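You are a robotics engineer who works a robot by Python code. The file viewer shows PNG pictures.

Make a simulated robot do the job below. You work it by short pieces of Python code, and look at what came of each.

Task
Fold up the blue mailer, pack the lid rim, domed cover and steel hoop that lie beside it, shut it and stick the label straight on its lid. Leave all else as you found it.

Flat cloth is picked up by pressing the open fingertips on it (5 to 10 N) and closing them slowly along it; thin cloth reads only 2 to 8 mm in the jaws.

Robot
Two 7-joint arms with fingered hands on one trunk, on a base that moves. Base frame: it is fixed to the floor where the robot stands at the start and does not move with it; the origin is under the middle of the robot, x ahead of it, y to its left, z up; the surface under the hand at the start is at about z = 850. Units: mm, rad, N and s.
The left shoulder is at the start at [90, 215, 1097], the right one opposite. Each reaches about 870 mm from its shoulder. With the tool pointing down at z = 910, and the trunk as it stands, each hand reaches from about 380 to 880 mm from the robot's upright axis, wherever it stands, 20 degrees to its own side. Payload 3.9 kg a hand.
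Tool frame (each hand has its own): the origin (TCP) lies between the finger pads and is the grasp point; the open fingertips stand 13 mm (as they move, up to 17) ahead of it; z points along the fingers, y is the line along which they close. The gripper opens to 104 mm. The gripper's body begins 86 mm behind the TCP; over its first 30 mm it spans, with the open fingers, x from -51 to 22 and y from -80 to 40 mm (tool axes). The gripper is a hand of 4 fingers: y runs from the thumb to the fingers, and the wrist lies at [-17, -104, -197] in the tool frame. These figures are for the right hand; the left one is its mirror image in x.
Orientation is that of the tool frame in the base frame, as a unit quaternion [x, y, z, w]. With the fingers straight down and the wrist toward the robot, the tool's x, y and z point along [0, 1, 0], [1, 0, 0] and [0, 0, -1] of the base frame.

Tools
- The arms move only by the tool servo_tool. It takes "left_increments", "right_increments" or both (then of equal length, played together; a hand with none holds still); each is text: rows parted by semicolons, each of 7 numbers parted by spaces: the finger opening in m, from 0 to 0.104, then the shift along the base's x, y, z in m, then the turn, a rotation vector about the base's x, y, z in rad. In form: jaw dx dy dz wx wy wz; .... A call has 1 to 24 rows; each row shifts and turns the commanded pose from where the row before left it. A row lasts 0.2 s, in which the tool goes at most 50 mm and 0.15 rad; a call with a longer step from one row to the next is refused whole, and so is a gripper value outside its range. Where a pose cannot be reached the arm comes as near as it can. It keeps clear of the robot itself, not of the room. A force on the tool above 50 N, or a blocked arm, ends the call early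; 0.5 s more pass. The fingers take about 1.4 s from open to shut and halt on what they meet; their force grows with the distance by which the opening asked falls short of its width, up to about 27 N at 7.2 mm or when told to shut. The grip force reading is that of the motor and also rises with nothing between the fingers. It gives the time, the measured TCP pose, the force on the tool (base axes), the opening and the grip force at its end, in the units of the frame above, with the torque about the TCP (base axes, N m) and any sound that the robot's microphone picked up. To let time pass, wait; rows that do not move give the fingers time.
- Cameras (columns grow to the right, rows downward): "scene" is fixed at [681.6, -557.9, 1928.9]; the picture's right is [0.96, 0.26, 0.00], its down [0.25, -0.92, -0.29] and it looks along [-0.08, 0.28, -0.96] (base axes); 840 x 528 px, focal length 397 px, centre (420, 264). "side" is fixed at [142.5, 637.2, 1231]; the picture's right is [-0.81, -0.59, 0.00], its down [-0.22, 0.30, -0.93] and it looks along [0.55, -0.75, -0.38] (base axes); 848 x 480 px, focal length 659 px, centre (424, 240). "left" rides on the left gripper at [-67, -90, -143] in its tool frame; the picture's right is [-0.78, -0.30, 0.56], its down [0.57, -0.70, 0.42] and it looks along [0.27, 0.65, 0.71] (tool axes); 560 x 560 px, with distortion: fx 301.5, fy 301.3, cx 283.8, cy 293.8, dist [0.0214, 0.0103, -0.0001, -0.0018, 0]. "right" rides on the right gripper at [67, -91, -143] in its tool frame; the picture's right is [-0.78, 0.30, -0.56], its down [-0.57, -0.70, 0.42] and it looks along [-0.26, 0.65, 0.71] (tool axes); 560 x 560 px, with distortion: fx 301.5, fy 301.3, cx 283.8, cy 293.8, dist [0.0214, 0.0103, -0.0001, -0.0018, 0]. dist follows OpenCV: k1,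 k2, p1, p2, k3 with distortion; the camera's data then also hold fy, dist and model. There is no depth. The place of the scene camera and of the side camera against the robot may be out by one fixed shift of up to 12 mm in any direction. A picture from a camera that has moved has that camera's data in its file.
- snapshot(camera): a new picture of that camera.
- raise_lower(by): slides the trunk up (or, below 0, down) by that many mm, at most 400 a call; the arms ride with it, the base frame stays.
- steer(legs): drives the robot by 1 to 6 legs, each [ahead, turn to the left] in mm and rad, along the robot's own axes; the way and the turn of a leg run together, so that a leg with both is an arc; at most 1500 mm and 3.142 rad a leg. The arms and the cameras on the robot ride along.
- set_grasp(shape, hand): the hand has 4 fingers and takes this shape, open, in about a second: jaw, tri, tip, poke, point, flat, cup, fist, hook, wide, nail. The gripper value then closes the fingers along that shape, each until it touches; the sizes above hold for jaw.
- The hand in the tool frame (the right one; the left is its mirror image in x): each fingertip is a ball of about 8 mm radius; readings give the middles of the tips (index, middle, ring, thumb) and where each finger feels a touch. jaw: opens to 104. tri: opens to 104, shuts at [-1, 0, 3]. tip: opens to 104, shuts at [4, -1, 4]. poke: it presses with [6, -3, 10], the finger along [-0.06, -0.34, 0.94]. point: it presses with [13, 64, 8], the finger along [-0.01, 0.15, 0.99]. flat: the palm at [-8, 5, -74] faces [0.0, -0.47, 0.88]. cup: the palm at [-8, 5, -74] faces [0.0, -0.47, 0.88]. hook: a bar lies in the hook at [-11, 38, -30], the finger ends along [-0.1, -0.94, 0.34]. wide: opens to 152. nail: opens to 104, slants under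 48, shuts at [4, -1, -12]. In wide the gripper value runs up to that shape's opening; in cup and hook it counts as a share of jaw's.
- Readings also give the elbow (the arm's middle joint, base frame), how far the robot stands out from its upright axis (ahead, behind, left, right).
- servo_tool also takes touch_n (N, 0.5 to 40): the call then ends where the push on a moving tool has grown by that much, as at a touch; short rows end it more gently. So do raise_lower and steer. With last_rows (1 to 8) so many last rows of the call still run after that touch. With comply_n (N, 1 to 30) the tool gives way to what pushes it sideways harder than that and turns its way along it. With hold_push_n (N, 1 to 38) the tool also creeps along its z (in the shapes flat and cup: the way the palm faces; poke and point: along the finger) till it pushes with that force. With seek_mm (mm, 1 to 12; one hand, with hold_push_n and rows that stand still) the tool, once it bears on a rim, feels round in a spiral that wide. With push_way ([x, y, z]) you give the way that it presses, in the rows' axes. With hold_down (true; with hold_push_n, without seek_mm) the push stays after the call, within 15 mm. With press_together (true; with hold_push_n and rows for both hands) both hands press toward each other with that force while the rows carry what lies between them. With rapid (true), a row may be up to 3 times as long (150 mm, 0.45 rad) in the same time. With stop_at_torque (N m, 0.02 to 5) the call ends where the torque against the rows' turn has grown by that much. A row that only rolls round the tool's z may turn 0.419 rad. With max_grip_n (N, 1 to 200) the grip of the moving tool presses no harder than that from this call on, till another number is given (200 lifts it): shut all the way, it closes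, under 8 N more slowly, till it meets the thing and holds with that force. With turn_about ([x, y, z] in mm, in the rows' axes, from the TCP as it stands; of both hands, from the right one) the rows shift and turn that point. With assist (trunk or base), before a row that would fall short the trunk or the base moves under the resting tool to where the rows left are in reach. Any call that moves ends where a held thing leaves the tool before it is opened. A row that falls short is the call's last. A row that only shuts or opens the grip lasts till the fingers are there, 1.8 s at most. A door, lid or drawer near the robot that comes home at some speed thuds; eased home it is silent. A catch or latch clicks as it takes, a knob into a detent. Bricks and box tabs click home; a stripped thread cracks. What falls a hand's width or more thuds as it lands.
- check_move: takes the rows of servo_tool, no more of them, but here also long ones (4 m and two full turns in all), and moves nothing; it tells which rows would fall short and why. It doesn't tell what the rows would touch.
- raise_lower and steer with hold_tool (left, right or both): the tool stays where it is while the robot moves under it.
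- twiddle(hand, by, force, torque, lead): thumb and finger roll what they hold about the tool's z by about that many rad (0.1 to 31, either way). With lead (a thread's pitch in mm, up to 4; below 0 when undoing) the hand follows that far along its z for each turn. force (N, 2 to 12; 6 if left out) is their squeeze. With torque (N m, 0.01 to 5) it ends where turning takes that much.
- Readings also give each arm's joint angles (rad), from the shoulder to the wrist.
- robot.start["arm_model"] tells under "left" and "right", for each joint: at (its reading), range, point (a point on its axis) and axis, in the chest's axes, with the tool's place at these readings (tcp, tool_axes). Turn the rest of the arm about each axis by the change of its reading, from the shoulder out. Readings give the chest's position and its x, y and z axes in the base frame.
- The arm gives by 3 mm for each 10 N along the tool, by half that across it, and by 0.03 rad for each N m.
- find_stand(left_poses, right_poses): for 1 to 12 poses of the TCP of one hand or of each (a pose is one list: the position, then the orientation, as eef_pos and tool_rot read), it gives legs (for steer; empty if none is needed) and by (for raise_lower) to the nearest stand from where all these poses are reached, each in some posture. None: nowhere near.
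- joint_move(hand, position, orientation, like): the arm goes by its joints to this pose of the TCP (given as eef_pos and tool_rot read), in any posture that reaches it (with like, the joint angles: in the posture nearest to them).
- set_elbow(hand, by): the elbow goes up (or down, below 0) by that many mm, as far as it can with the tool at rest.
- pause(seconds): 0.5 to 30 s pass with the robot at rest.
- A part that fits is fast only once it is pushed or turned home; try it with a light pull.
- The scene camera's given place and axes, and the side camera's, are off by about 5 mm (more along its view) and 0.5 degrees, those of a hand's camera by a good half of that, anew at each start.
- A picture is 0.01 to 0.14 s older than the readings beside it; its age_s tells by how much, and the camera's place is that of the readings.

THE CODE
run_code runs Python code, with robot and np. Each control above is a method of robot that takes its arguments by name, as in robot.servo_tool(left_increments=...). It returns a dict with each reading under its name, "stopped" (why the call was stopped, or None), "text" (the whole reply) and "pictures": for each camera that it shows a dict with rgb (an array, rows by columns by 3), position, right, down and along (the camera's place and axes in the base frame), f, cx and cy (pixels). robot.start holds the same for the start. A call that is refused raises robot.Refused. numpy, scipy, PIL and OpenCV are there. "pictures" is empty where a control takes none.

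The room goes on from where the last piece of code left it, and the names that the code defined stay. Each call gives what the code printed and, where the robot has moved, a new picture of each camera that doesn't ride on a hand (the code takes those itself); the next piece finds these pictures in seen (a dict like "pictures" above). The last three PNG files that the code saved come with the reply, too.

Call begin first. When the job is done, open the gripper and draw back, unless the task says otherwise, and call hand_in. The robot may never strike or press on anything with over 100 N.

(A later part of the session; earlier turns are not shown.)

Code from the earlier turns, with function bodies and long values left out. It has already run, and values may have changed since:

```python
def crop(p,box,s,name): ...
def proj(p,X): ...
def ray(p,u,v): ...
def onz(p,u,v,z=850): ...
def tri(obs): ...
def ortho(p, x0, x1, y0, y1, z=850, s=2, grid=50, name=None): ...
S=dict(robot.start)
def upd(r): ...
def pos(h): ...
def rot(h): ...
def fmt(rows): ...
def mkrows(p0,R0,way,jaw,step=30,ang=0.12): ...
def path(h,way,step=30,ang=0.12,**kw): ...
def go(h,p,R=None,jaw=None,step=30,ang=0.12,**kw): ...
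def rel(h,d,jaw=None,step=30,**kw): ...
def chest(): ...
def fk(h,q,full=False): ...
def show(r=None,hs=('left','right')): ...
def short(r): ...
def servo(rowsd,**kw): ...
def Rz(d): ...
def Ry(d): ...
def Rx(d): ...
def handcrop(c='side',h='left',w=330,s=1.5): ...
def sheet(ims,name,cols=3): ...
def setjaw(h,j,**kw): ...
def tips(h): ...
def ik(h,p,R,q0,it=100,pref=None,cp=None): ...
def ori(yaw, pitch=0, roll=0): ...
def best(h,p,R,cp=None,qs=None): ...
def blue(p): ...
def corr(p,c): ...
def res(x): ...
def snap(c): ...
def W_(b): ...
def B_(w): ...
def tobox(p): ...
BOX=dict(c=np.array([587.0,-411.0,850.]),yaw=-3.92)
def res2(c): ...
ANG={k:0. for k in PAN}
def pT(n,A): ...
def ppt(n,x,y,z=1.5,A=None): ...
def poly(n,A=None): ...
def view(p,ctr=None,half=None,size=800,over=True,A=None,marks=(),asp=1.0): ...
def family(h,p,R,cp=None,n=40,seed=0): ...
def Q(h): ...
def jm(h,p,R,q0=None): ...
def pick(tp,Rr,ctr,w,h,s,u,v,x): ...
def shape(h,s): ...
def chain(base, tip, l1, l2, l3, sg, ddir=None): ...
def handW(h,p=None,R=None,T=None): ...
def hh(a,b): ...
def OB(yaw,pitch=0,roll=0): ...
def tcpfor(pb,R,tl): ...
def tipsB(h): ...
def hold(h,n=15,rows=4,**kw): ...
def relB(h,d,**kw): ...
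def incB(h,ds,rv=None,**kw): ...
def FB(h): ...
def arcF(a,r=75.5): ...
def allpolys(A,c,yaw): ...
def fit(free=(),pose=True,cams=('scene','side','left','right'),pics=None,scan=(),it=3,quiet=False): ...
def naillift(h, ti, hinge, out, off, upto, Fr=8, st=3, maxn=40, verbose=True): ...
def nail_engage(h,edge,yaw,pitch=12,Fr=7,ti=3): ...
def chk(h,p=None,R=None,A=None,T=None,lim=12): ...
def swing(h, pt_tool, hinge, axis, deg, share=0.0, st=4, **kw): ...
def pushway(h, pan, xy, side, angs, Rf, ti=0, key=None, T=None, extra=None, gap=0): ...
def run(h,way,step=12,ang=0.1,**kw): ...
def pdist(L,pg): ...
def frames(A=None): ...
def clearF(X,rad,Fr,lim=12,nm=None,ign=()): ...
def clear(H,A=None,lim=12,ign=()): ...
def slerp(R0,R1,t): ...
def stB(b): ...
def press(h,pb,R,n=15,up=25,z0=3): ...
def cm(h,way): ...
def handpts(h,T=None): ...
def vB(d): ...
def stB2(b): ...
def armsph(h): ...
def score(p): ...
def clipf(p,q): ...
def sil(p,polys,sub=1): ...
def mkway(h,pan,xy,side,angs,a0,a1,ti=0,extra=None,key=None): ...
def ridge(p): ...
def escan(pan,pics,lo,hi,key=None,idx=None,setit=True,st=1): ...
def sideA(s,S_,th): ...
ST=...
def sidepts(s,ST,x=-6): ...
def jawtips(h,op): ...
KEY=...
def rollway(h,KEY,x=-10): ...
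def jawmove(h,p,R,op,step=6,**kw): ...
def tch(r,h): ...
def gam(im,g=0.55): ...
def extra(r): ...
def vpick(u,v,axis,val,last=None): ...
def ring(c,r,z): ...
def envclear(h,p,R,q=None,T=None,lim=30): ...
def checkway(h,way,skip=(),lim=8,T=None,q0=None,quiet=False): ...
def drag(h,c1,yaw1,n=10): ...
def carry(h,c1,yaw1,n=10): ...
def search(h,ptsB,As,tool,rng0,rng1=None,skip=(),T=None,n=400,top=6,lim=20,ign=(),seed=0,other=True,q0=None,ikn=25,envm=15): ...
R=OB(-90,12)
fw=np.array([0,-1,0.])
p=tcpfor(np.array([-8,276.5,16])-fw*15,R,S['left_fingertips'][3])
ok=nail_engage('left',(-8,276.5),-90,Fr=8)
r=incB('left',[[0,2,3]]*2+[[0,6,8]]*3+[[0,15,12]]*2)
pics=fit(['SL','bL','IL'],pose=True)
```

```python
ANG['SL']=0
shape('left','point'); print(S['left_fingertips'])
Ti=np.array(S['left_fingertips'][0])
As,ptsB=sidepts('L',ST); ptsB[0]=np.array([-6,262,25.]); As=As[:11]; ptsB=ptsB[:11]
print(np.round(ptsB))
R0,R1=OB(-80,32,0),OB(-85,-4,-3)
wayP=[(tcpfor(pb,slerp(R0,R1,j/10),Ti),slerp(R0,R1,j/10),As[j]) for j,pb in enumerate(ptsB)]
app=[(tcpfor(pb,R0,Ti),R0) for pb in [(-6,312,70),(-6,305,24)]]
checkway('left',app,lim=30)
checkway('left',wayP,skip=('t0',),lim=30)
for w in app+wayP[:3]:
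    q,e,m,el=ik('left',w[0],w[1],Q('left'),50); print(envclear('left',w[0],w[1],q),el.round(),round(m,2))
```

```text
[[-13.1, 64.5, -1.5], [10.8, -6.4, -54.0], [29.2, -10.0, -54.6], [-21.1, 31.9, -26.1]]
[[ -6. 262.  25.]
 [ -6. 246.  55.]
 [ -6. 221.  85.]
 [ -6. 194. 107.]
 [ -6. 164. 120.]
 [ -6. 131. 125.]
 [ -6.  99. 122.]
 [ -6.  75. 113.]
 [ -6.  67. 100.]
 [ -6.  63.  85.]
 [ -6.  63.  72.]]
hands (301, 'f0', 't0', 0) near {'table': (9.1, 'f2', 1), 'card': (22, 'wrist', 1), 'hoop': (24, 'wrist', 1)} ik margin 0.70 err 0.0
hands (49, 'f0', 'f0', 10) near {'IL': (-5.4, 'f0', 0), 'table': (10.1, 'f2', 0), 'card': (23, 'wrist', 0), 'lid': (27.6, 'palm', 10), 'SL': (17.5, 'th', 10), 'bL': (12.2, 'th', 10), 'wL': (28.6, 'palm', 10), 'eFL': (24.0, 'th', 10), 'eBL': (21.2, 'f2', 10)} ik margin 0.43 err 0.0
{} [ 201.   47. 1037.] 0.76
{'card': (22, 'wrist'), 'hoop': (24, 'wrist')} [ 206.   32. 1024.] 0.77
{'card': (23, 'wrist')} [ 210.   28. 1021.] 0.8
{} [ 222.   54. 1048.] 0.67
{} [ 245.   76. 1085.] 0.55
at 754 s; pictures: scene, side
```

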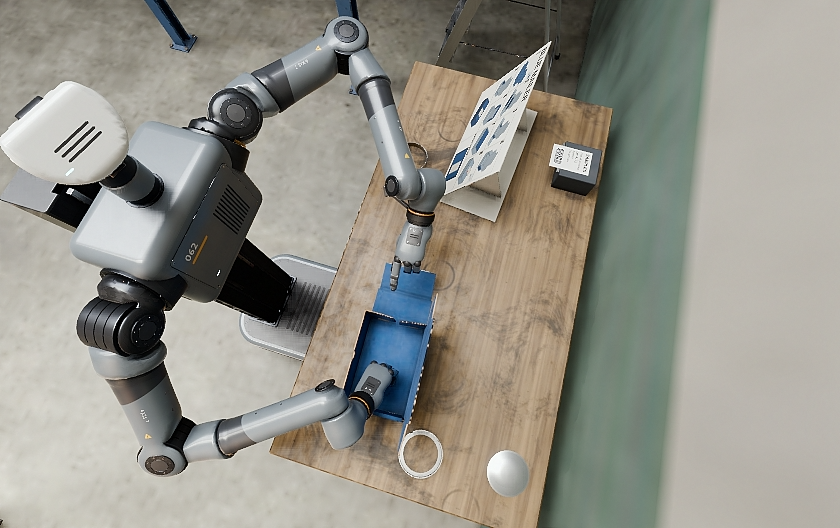

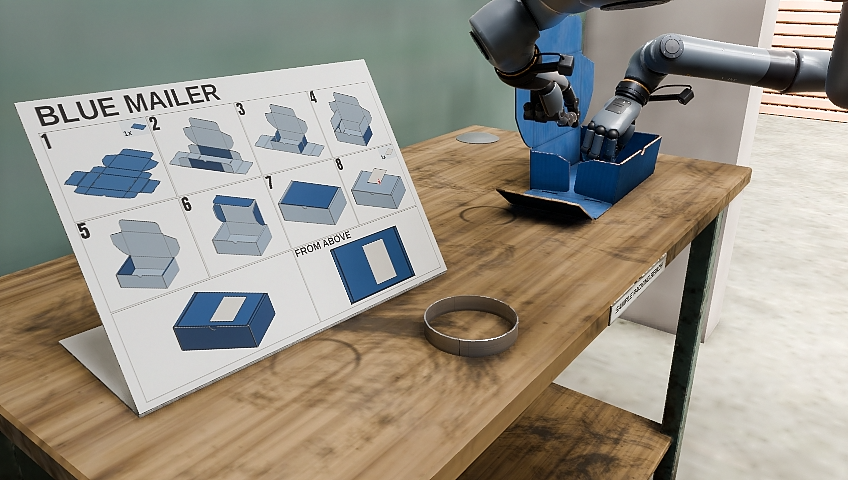

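```python
for a0 in [(-80,32,0),(-72,28,0),(-65,28,0),(-72,24,0),(-65,24,0),(-60,26,0),(-70,20,0)]:
    R0=OB(*a0)
    out=[]
    for pb in [(-6,300,65),(-6,296,24),(-6,262,25)]:
        p=tcpfor(pb,R0,Ti); q,e,m,el=ik('left',p,R0,Q('left'),50)
        X,rad,nm=handW('left',p,R0); k=~np.isin(nm,['t0','f0'])
        out.append((envclear('left',p,R0,q,lim=80),clear((X[k],rad[k],nm[k]),None,25),round(m,2)))
    print(a0); [print('   ',o) for o in out[1:]]
```

```text
(-80, 32, 0)
    ({'table': (48, 'arm'), 'card': (21, 'wrist'), 'hoop': (27, 'wrist')}, {'table': (9.1, 'f2')}, np.float64(0.79))
    ({'table': (49, 'arm'), 'card': (23, 'wrist'), 'hoop': (42, 'wrist')}, {'table': (10.1, 'f2')}, np.float64(0.8))
(-72, 28, 0)
    ({'table': (65, 'arm'), 'card': (50, 'wrist'), 'hoop': (39, 'wrist')}, {'table': (14.3, 'th')}, np.float64(0.67))
    ({'table': (66, 'arm'), 'card': (58, 'wrist'), 'hoop': (54, 'wrist')}, {'table': (15.3, 'th')}, np.float64(0.62))
(-65, 28, 0)
    ({'table': (65, 'arm'), 'card': (70, 'wrist'), 'hoop': (39, 'wrist')}, {'table': (14.3, 'th')}, np.float64(0.57))
    ({'table': (66, 'arm'), 'card': (80, 'wrist'), 'hoop': (55, 'wrist')}, {'table': (15.3, 'th')}, np.float64(0.52))
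(-72, 24, 0)
    ({'card': (56, 'wrist'), 'hoop': (57, 'wrist')}, {'table': (18.4, 'th')}, np.float64(0.63))
    ({'card': (64, 'wrist'), 'hoop': (72, 'wrist')}, {'table': (19.4, 'th')}, np.float64(0.58))
(-65, 24, 0)
    ({'card': (75, 'wrist'), 'hoop': (57, 'wrist')}, {'table': (18.4, 'th')}, np.float64(0.52))
    ({'hoop': (73, 'wrist')}, {'IL': (25.0, 't3'), 'table': (19.4, 'th')}, np.float64(0.48))
(-60, 26, 0)
    ({'table': (73, 'arm'), 'hoop': (51, 'wrist')}, {'table': (16.3, 'th')}, np.float64(0.48))
    ({'table': (74, 'arm'), 'hoop': (69, 'wrist')}, {'IL': (23.7, 't3'), 'table': (17.3, 'th')}, np.float64(0.43))
(-70, 20, 0)
    ({'card': (66, 'wrist'), 'hoop': (74, 'wrist')}, {'table': (22.4, 'th')}, np.float64(0.55))
    ({'card': (76, 'wrist')}, {'table': (23.4, 'th')}, np.float64(0.5))
at 754 s; pictures: none, as the robot has not moved
```

```python
R0,R1=OB(-73,27,0),OB(-85,-4,-3)
wayP=[(tcpfor(pb,slerp(R0,R1,j/10),Ti),slerp(R0,R1,j/10),As[j]) for j,pb in enumerate(ptsB)]
app=[(tcpfor(pb,R0,Ti),R0) for pb in [(-6,302,100),(-6,300,60),(-6,296,24)]]
checkway('left',app,lim=30)
checkway('left',wayP,skip=('t0','f0'),lim=30)
r=run('left',app[:2],step=20); r=run('left',app[2:]+wayP[:1],step=8); show(r)
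print(tipsB('left')[0])
sheet([view('side',(0,250,40),180,size=600,over=False),view('left',size=600,over=False)],'a.png',2)
```

```text
hands (290, 'f0', 't0', 0) near {'IL': (29.2, 'f0', 2), 'table': (15.3, 'th', 2)} ik margin 0.52 err 0.0
hands (49, 'f0', 'f0', 10) near {'IL': (12.1, 'th', 10), 'table': (16.3, 'th', 0), 'SL': (17.5, 'th', 10), 'bL': (12.2, 'th', 10), 'lid': (27.6, 'palm', 10), 'eFL': (24.0, 'th', 10), 'eBL': (21.2, 'f2', 10), 'wL': (28.6, 'palm', 10)} ik margin 0.36 err 0.0
  > right_still pressing with: 24
  > right_touch: [[7.0, -0.7, 6.6], -, -, -]
l p [568.2, -213.2, 846.6] F [0.7, 0.0, -0.7] T [0.04, -0.01, 0.0] w 0.2 gf 0.1
r p [582.2, -570.8, 864.4] F [-1.0, 1.8, 24.8] T [0.07, 0.24, -0.02] w 0.0 gf 26.8
[ -6.1 261.2  25. ]
at 759 s; pictures: scene, side, a.png
```

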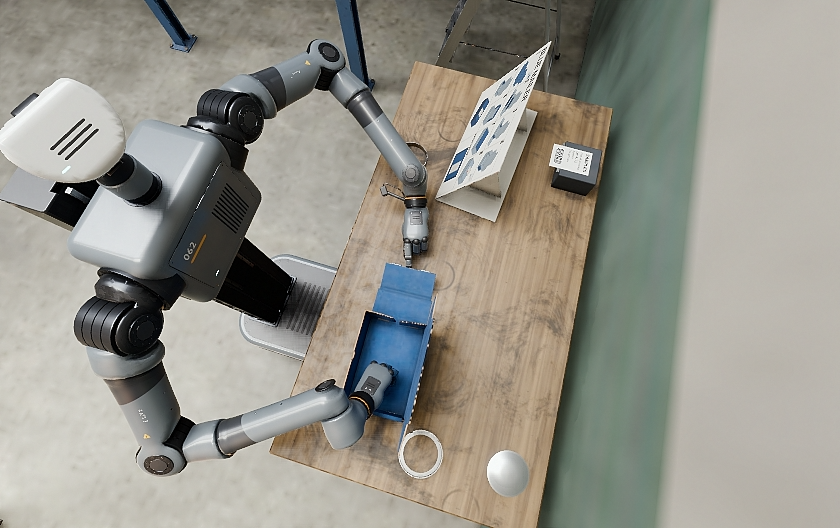

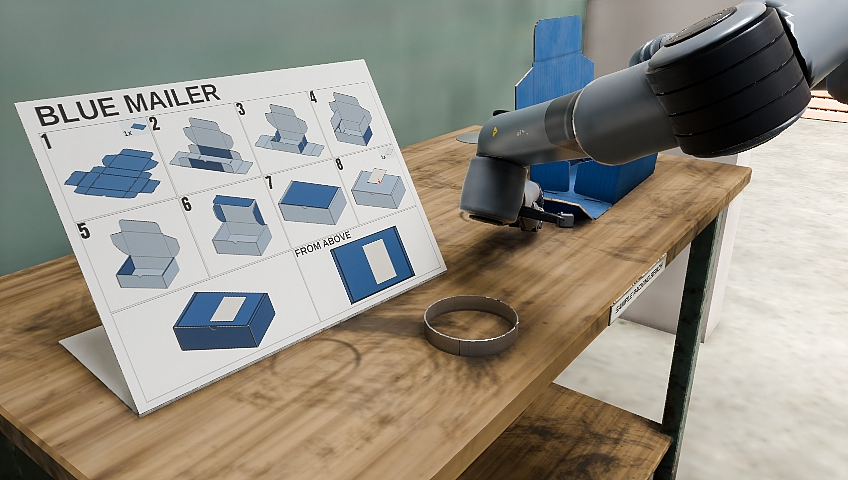

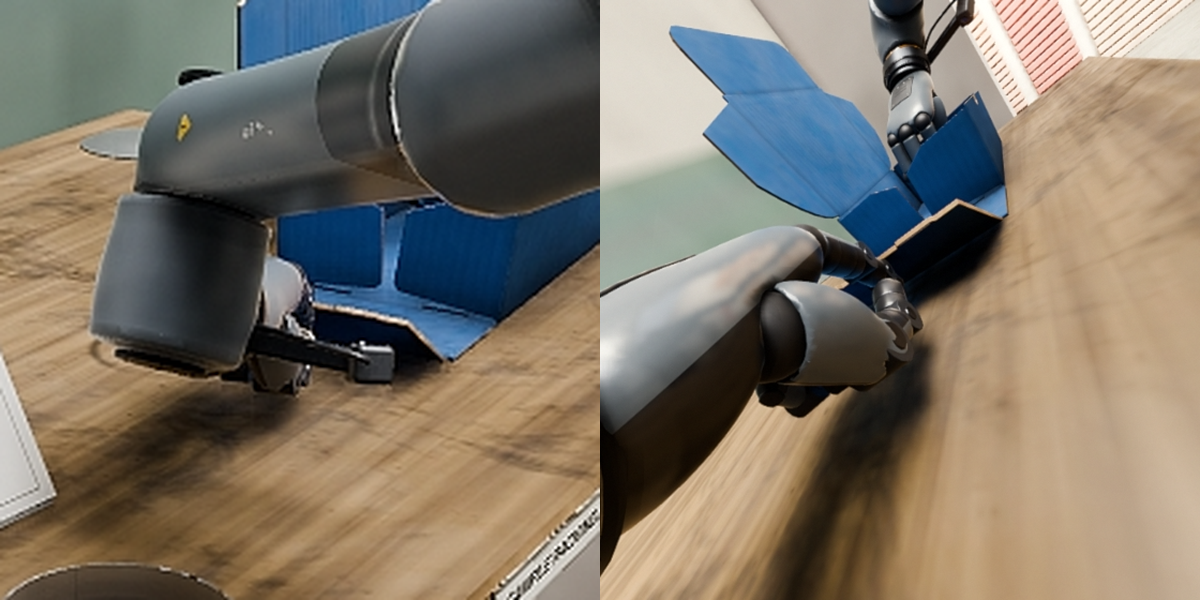

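```python
for j in range(1,8):
    r=run('left',wayP[j:j+1],step=9); print(j,FB('left'),tipsB('left')[0],tch(r,'left'),extra(r)[2:])
    if short(r): break
sheet([view('scene',(0,120,60),180,size=600,over=False),view('side',(0,120,60),180,size=600,over=False),view('left',size=600,over=False),view('right',size=600,over=False)],'a.png',2)
```

```text
1 [-1.2  1.1 -0.1] [ -5.3 247.9  51.6] ['x', '-', '-', '-'] []
2 [-0.4  0.6  0.3] [ -6.5 223.3  82.5] ['x', '-', '-', '-'] []
3 [ 0.7  1.3 -0.6] [ -7.3 194.1 104.4] ['x', '-', '-', '-'] []
4 [-0.3  1.3 -0.4] [ -4.2 161.8 119.1] ['x', '-', '-', '-'] []
5 [0.5 0.4 2.3] [ -6.1 135.2 122.5] ['x', '-', '-', '-'] []
6 [0.7 0.5 1.7] [ -8.1  99.  122.3] ['x', '-', '-', '-'] []
7 [0.2 0.4 1.7] [ -6.1  75.4 113.2] ['x', '-', '-', '-'] []
at 768 s; pictures: scene, side, a.png
```

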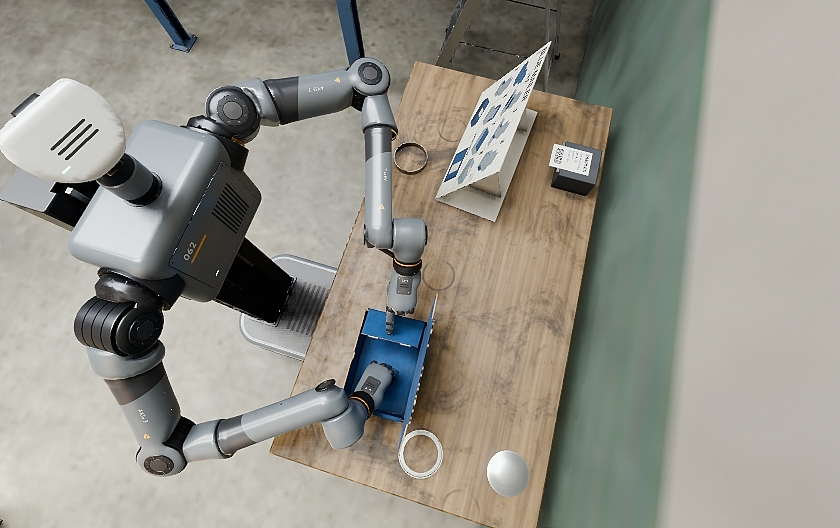

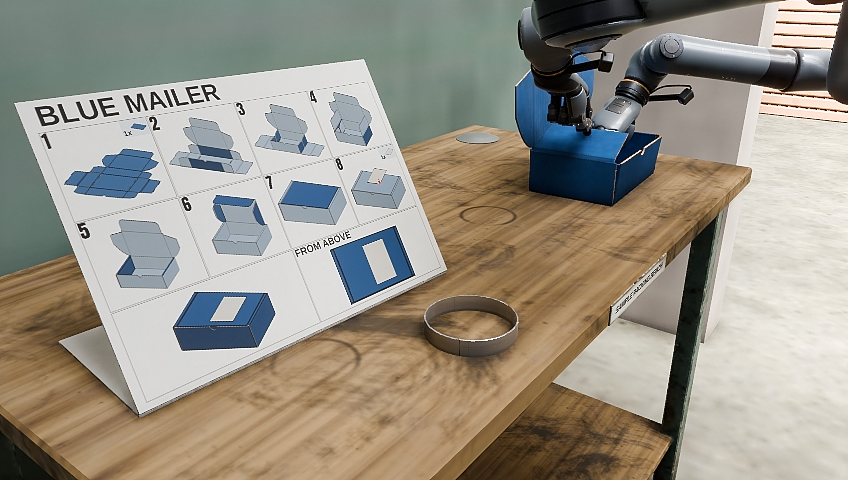

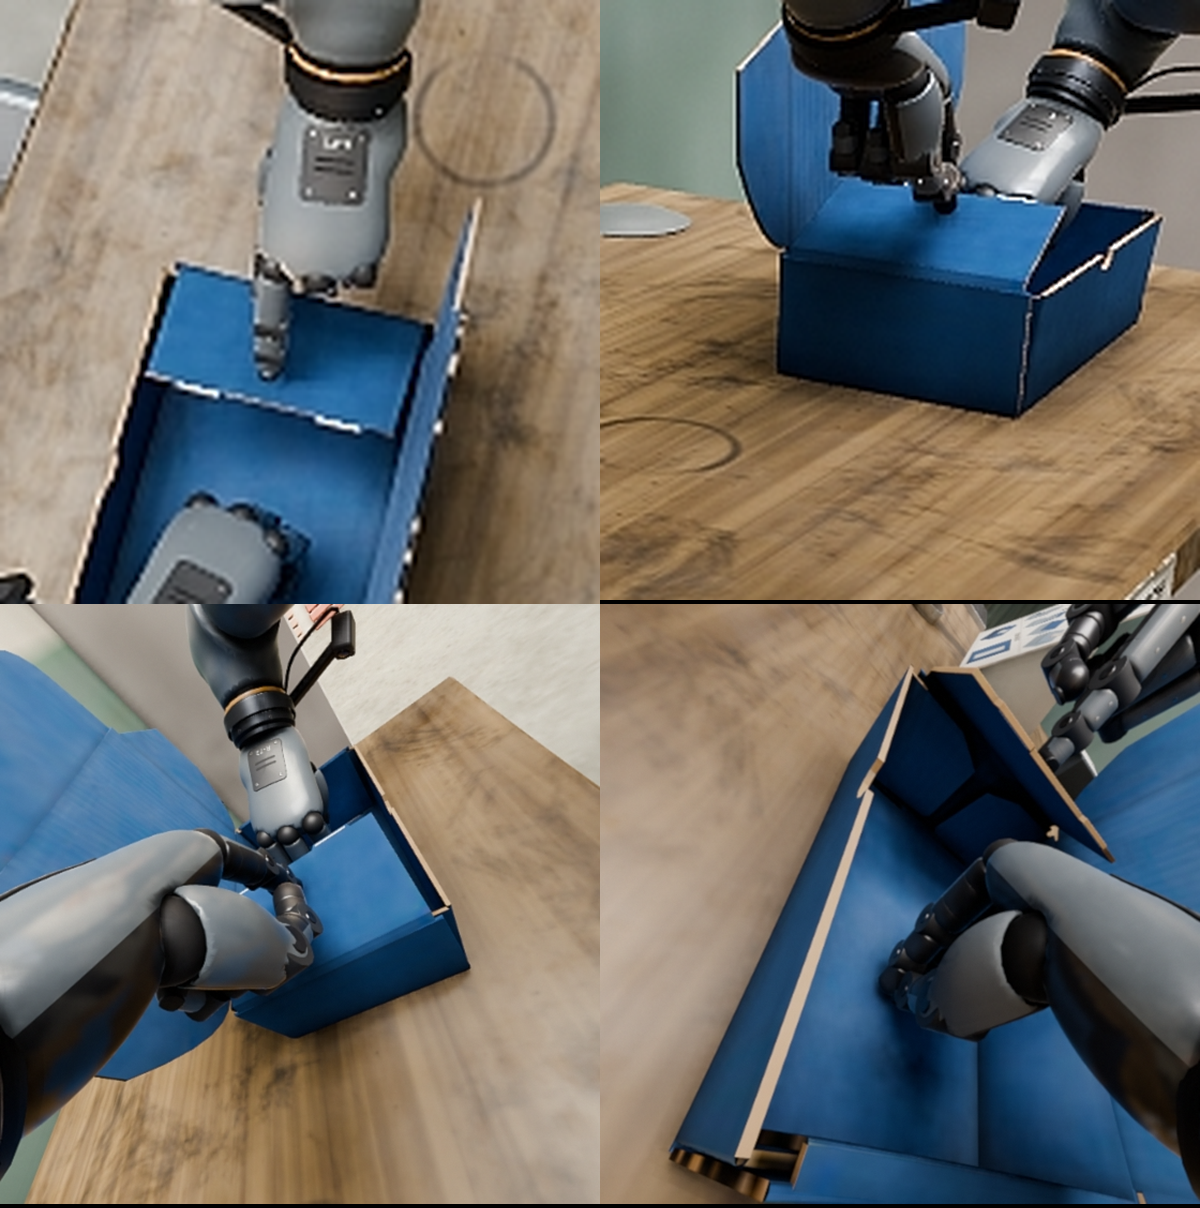

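```python
for j in range(8,11):
    r=run('left',wayP[j:j+1],step=7); print(j,FB('left'),tipsB('left')[0],tch(r,'left'),extra(r)[2:])
    if short(r): break
i1=view('right',size=600,over=False)
r=run('left',[wayP[j] for j in (9,8,7,6,5)],step=12)
Rr=OB(-85,10,0)
r=go('left',tcpfor((-6,150,185),Rr,Ti),Rr,step=15); show(r)
ANG.update(sideA('L',63,57))
pics=fit(['SL','bL','IL'],pose=True)
sheet([view(pics[0],(0,120,60),150,size=600),view(pics[1],(0,120,60),150,size=600),view(pics[2],size=600),i1],'a.png',2)
```

```text
8 [-0.6 -0.6  2.9] [-6.3 67.3 99.3] ['x', '-', '-', '-'] []
9 [ 0.4 -0.7  1.9] [-6.  65.  85.3] ['x', '-', '-', '-'] []
10 [-0.2  0.1  2.2] [-6.5 65.9 70.8] ['x', '-', '-', '-'] []
  > right_still pressing with: 24
  > right_touch: [[6.3, -0.4, 7.5], -, -, -]
l p [582.0, -318.5, 1018.8] F [-1.2, -0.8, 0.1] T [0.0, 0.02, -0.05] w 0.2 gf 0.1
r p [582.3, -570.6, 864.3] F [-1.7, 1.5, 24.7] T [0.01, 0.23, -0.03] w 0.0 gf 26.9
box [ 588.8 -532. ] 1.93 {'SL': 63, 'bL': 38, 'IL': 20}
at 775 s; pictures: scene, side, a.png
```

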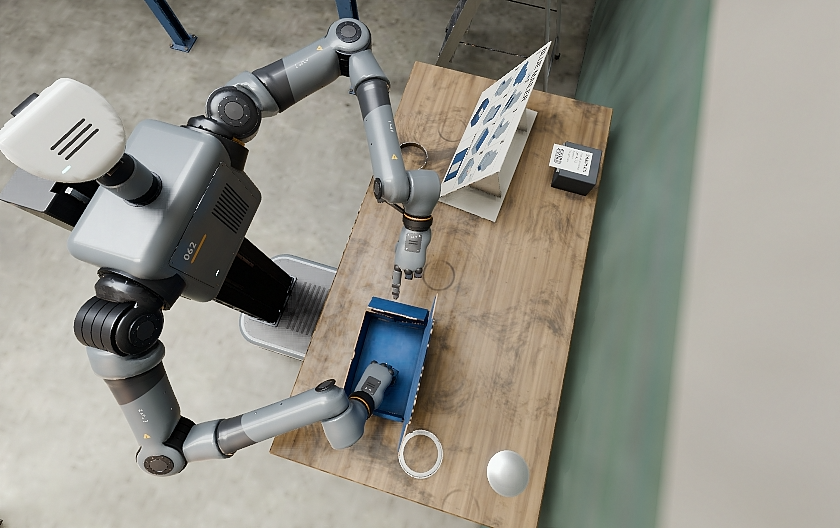

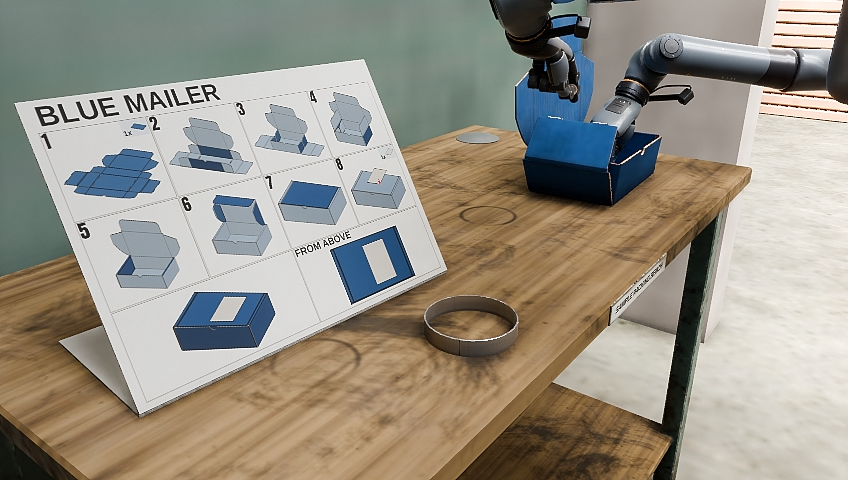

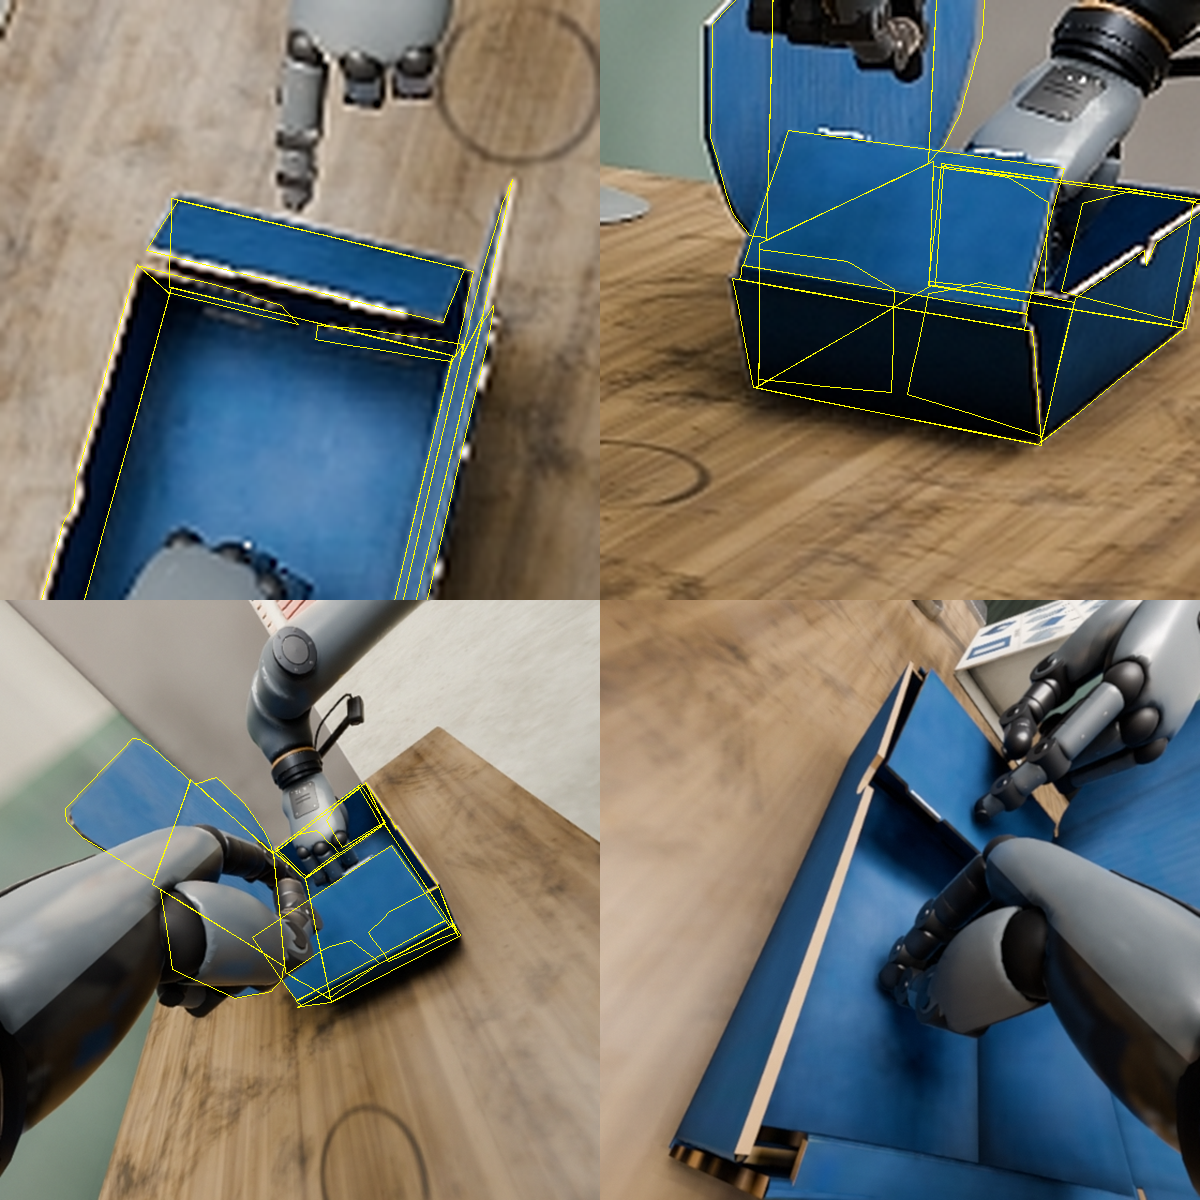

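```python
r=rel('left',(0,30,45),step=20)
shape('left','jaw')
wayL=rollway('left',KEY)
for w in wayL:
    checkway('left',[w[:3]],lim=10,T=jawtips('left',w[3]))
cm('left',[(w[0],w[1]) for w in wayL])
print(clear(handW('left'),None,60))
```

```text
hands (146, 'f0', 't0', 0) near {} ik margin 0.55 err 0.0
hands (127, 'f0', 't0', 0) near {'IL': (1.4, 't1', 0)} ik margin 0.59 err 0.0
hands (91, 'f0', 't0', 0) near {'IL': (0.7, 't1', 0)} ik margin 0.60 err 0.0
hands (65, 'f0', 't0', 0) near {'IL': (1.8, 't1', 0)} ik margin 0.63 err 0.0
hands (55, 'f0', 't0', 0) near {'IL': (0.1, 't1', 0)} ik margin 0.65 err 0.0
hands (51, 'f0', 'f0', 0) near {'eFL': (5.1, 't3', 0), 'SL': (1.1, 't3', 0), 'IL': (-2.9, 't1', 0)} ik margin 0.66 err 0.0
hands (49, 'f0', 'f0', 0) near {'eFL': (5.0, 't3', 0), 'SL': (1.0, 't3', 0), 'IL': (-2.5, 't1', 0)} ik margin 0.64 err 0.0
hands (53, 'f0', 'f0', 0) near {'eFL': (4.5, 't3', 0), 'SL': (0.3, 't3', 0), 'bL': (9.6, 'th', 0), 'IL': (-1.3, 't1', 0)} ik margin 0.64 err 0.0
hands (58, 'f0', 'f0', 0) near {'eFL': (4.3, 't3', 0), 'SL': (0.0, 't3', 0), 'bL': (6.0, 'th', 0), 'IL': (-0.4, 't1', 0)} ik margin 0.64 err 0.0
hands (67, 'f0', 'f0', 0) near {'eFL': (4.4, 't3', 0), 'SL': (-0.3, 't3', 0), 'bL': (4.6, 'th', 0), 'IL': (-0.1, 't1', 0)} ik margin 0.64 err 0.0
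hands (76, 'f0', 'f0', 0) near {'eFL': (3.4, 't0', 0), 'eBL': (-0.9, 't2', 0), 'SL': (-0.5, 't3', 0), 'bL': (6.1, 'th', 0), 'IL': (-0.6, 't2', 0)} ik margin 0.63 err 0.0
every row is in reach
left fingertips at the last pose, as now bent (base frame): [[566.0, -473.0, 887.0], [589.0, -471.0, 884.0], [612.0, -465.0, 886.0], [575.0, -355.0, 875.0]]
{'wL': (48.3, 't2')}
at 777 s; pictures: scene, side
```

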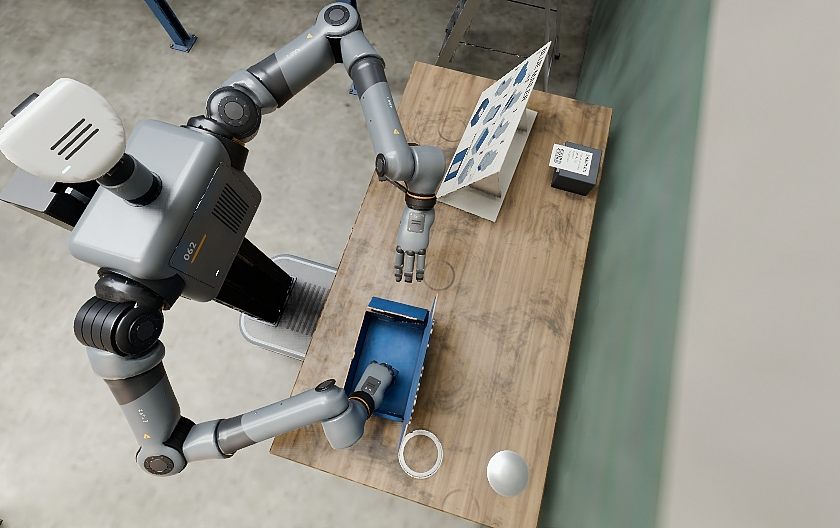

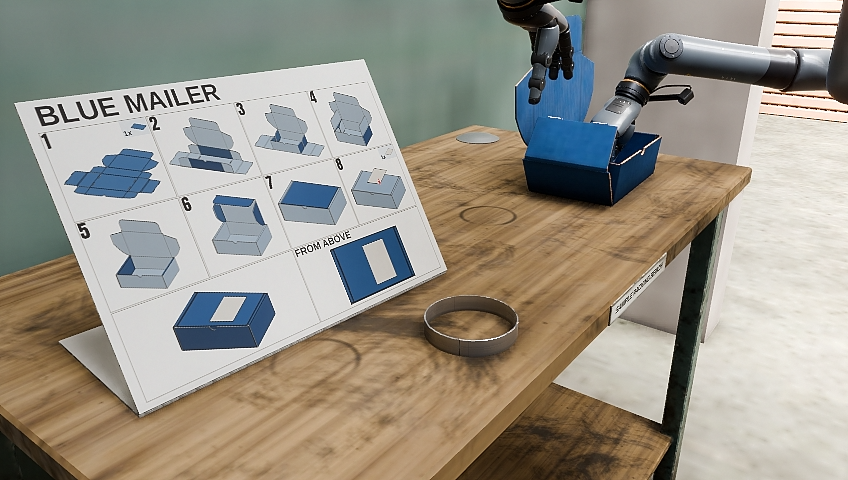

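```python
w=wayL[0]
r=run('left',[(w[0]+Rz(BOX['yaw']).apply([0,20,25]),w[1]),w[:2]],step=15)
for j,w in enumerate(wayL[1:9],1):
    r=jawmove('left',w[0],w[1],w[3],max_grip_n=20); print(j,FB('left'),S['left_grip_width'],tch(r,'left'),[e for e in extra(r) if 'touch' not in e and 'pressing' not in e])
    if short(r): show(r); break
sheet([view('scene',(0,120,60),150,size=600,over=False),view('side',(0,120,60),150,size=600,over=False),view('left',size=600,over=False),view('right',size=600,over=False)],'a.png',2)
```

```text
1 [ 0.2 -0.2  0.1] 99.5 ['-', '-', '-', '-'] []
2 [-0.1 -0.6  0.5] 97.0 ['-', 'x', '-', '-'] []
3 [0.2 0.5 1. ] 88.0 ['-', 'x', '-', '-'] []
4 [-0.4  0.6  0.7] 73.8 ['-', 'x', '-', '-'] []
5 [-0.1 -0.3  0.7] 66.0 ['-', 'x', '-', '-'] []
6 [ 1.  -0.1  1. ] 56.1 ['x', 'x', 'x', 'x'] []
7 [-2.2  1.5  0.7] 46.8 ['x', 'x', '-', 'x'] []
8 [-0.6  4.6  2.5] 35.3 ['x', '-', '-', 'x'] []
at 790 s; pictures: scene, side, a.png
```

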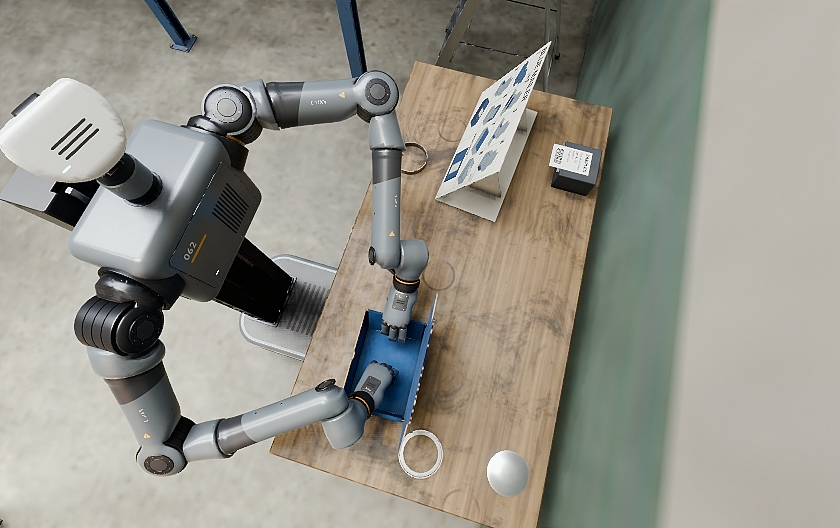

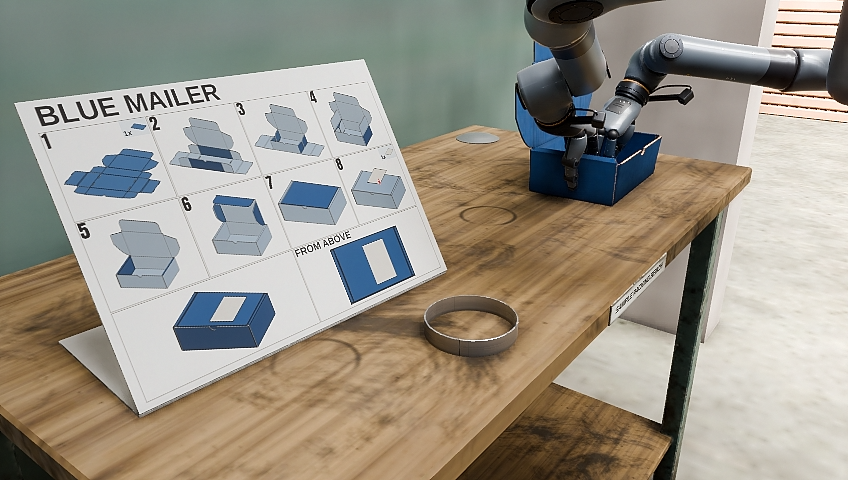

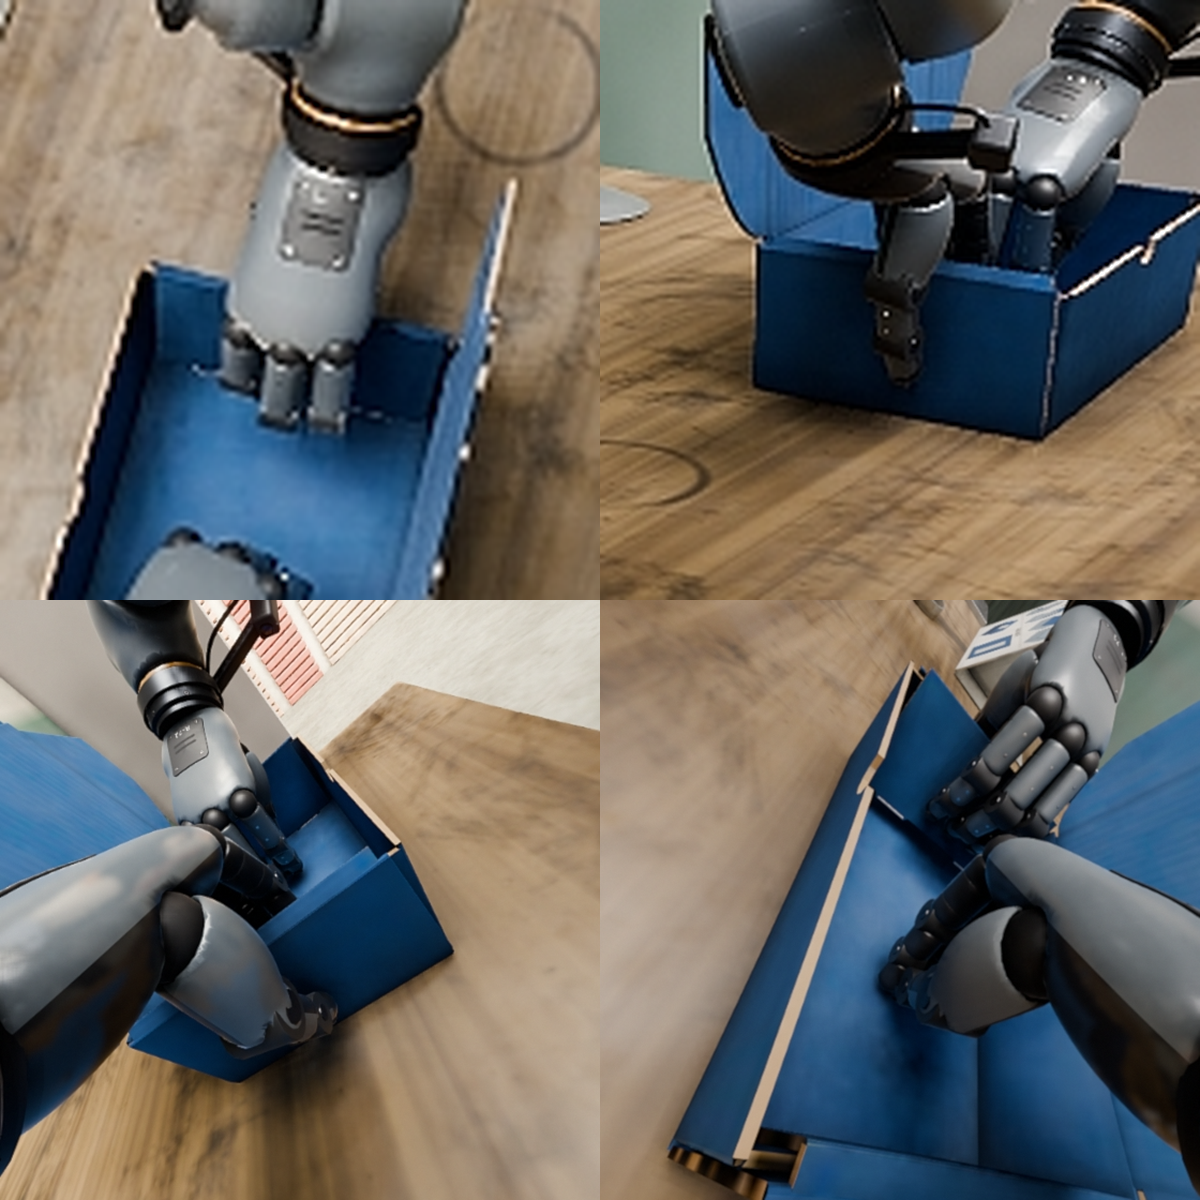

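```python
for j,w in enumerate(wayL[9:],9):
    r=jawmove('left',w[0],w[1],w[3],max_grip_n=20); print(j,FB('left'),S['left_grip_width'],tch(r,'left'),[e for e in extra(r) if 'touch' not in e and 'pressing' not in e])
    if short(r): show(r); break
r=setjaw('left',0.0,max_grip_n=10); show(r); print(tipsB('left'))
ANG.update(SL=90,bL=90,IL=90)
sheet([view('scene',(0,120,60),100,size=600,over=False),view('side',(0,120,60),100,size=600,over=False),view('left',size=600,over=False),view('right',size=600,over=False)],'a.png',2)
```

```text
9 [1.3 8.9 1.3] 23.9 ['x', '-', '-', 'x'] []
10 [1.  7.6 1.4] 17.4 ['x', 'x', '-', 'x'] []
  > left_mean force: [0.04, 7.36, 2.38]
  > left_touch: [[-8.2, 6.4, 3.3], [11.0, 5.7, 1.1], -, [1.1, -5.3, 1.7]]
  > right_mean force: [-0.12, 2.05, 23.31]
  > right_still pressing with: 24
  > right_touch: [[7.8, -0.9, 5.7], -, -, -]
l p [575.9, -415.9, 880.3] F [0.3, 6.2, 1.9] T [0.05, 0.01, 0.06] w 13.6 gf 10.5
r p [584.2, -569.9, 864.5] F [0.4, 3.0, 23.8] T [0.06, 0.21, -0.03] w 0.0 gf 27.5
[[-17.1 104.   28.8]
 [  1.9 102.1  28.5]
 [ 21.4  98.2  33.6]
 [ -7.9 128.6  26.8]]
at 793 s; pictures: scene, side, a.png
```

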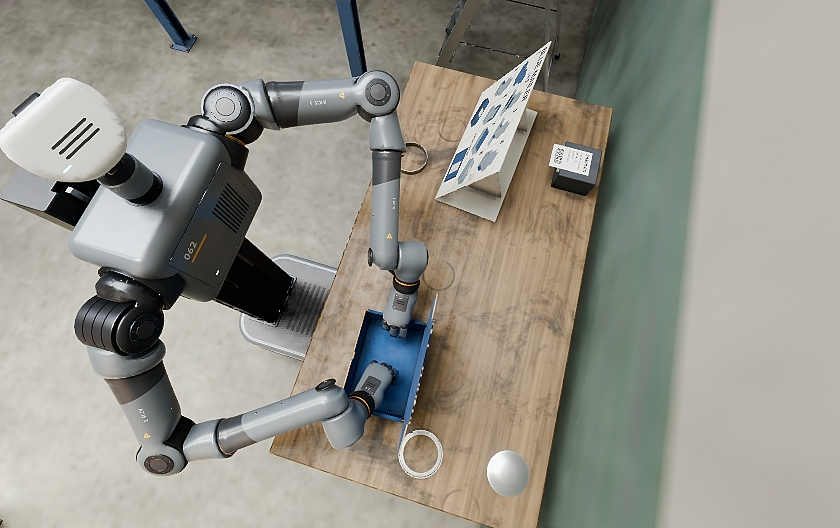

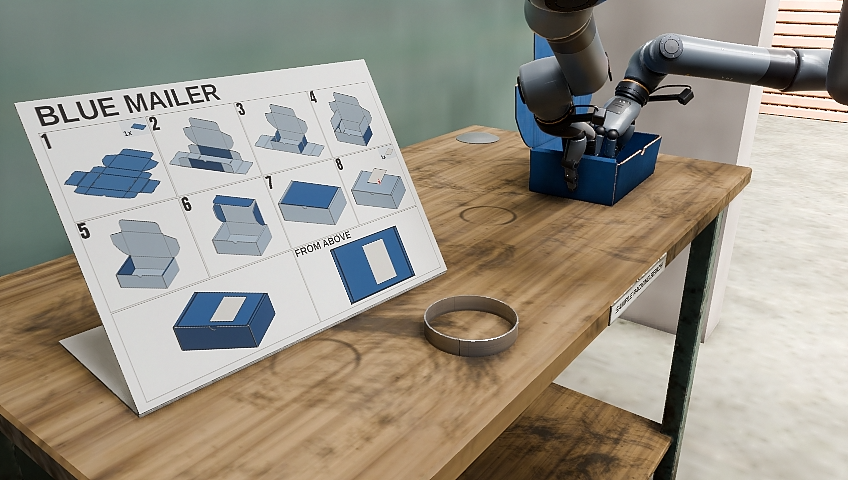

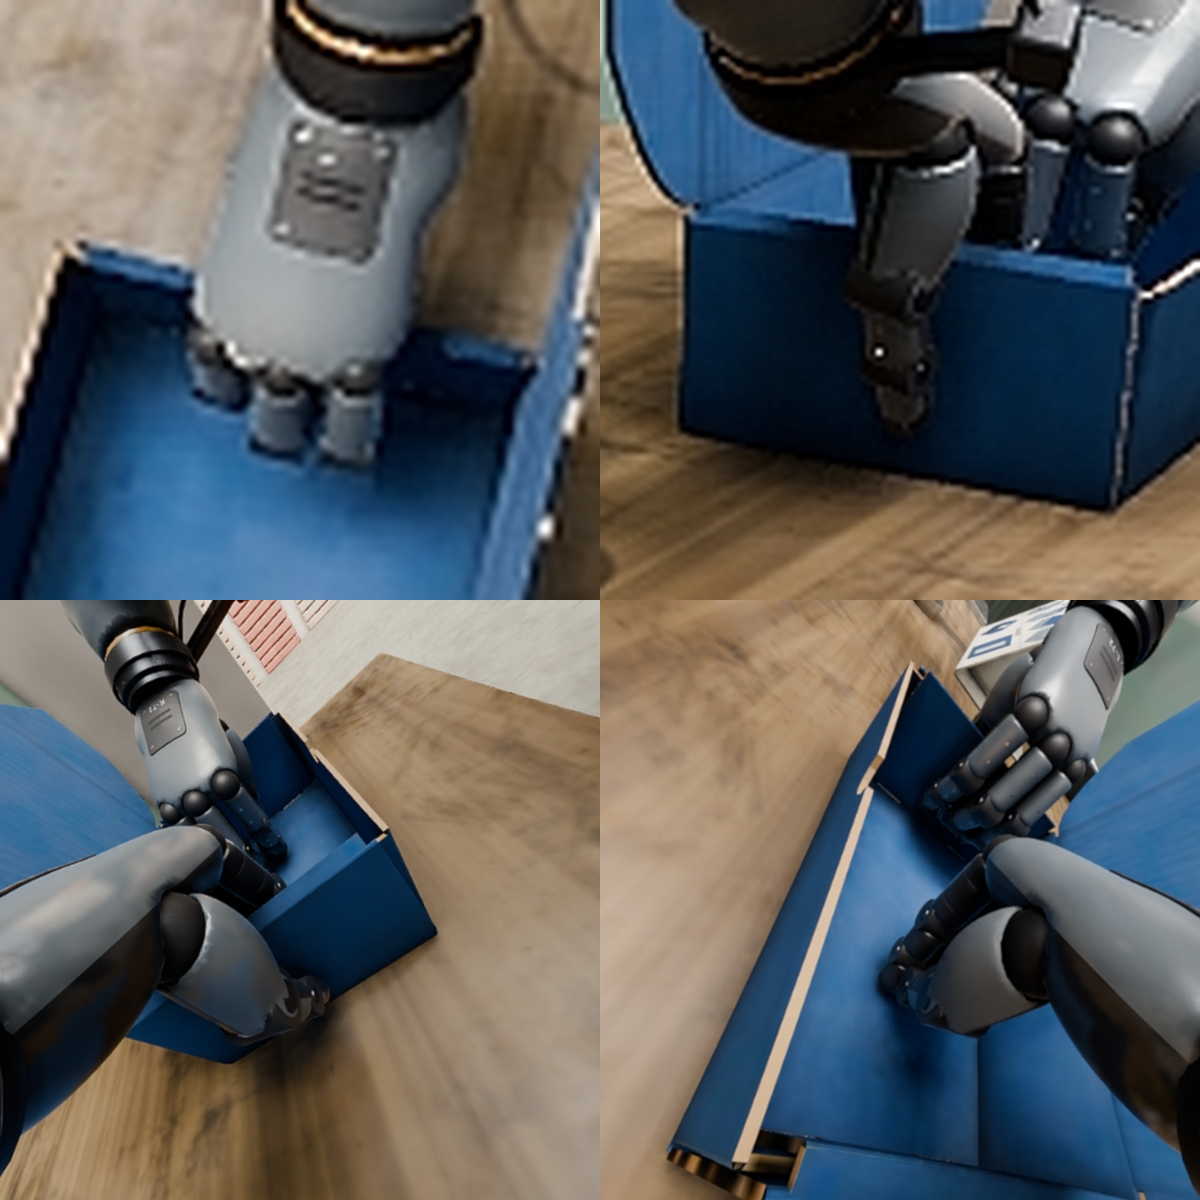

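```python
def zeroF(h,ax=(1,),n=5,k=0.25,tol=0.8):
    for i in range(n):
        f=FB(h); d=np.zeros(3)
        for a in ax: d[a]=np.clip(f[a]*k,-2,2)
        if max(abs(f[a]) for a in ax)<tol: break
        incB(h,[d,[0,0,0],[0,0,0]]); print(FB(h),B_(pos(h)).round(1),S[h+'_grip_width'])
zeroF('left')
r=setjaw('left',0.019); r=incB('left',[[4.5,0,0]]*4); r=setjaw('left',0.0,max_grip_n=8); show(r); zeroF('left'); print(tipsB('left'))
```

```text
[-0.8  4.1  3.9] [ -8.7 116.3  30.4] 14.7
[2.4 4.6 3.1] [ -9.1 117.   30.4] 13.1
[2.2 1.6 2.5] [-10.9 118.5  30. ] 11.6
[1.9 2.6 2.9] [-10.8 119.   30.1] 10.9
[1.3 2.8 1.6] [ -9.6 118.7  30.2] 10.8
  > left_mean force: [-0.12, -0.08, 0.26]
  > left_touch: [[-7.5, 6.6, 1.9], [11.2, 7.0, 2.7], -, [-1.0, -3.2, 3.6]]
  > right_mean force: [-0.31, 2.6, 23.82]
  > right_still pressing with: 24
  > right_touch: [[7.2, -1.7, 6.2], -, -, -]
l p [591.5, -412.3, 879.3] F [-0.6, 1.6, 0.5] T [0.04, -0.03, -0.01] w 11.4 gf 7.8
r p [584.2, -570.0, 864.6] F [-0.3, 2.0, 23.8] T [0.05, 0.24, -0.01] w 0.0 gf 27.3
[-0.7  2.4  0.8] [  6.7 119.5  29.4] 11.0
[-0.7  2.9 -0.1] [  7.  119.6  29.5] 10.9
[-1.4  2.6  1.1] [  6.9 120.   29.4] 9.8
[-0.7  2.1  0.2] [  7.  119.6  29.1] 9.8
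[-1.8 -0.5  0.1] [  7.  120.1  29.1] 9.7
[[ -1.3 106.3  27.5]
 [ 17.4 104.8  27.1]
 [ 38.2 105.   30.4]
 [  7.8 128.6  26.6]]
at 805 s; pictures: scene, side
```

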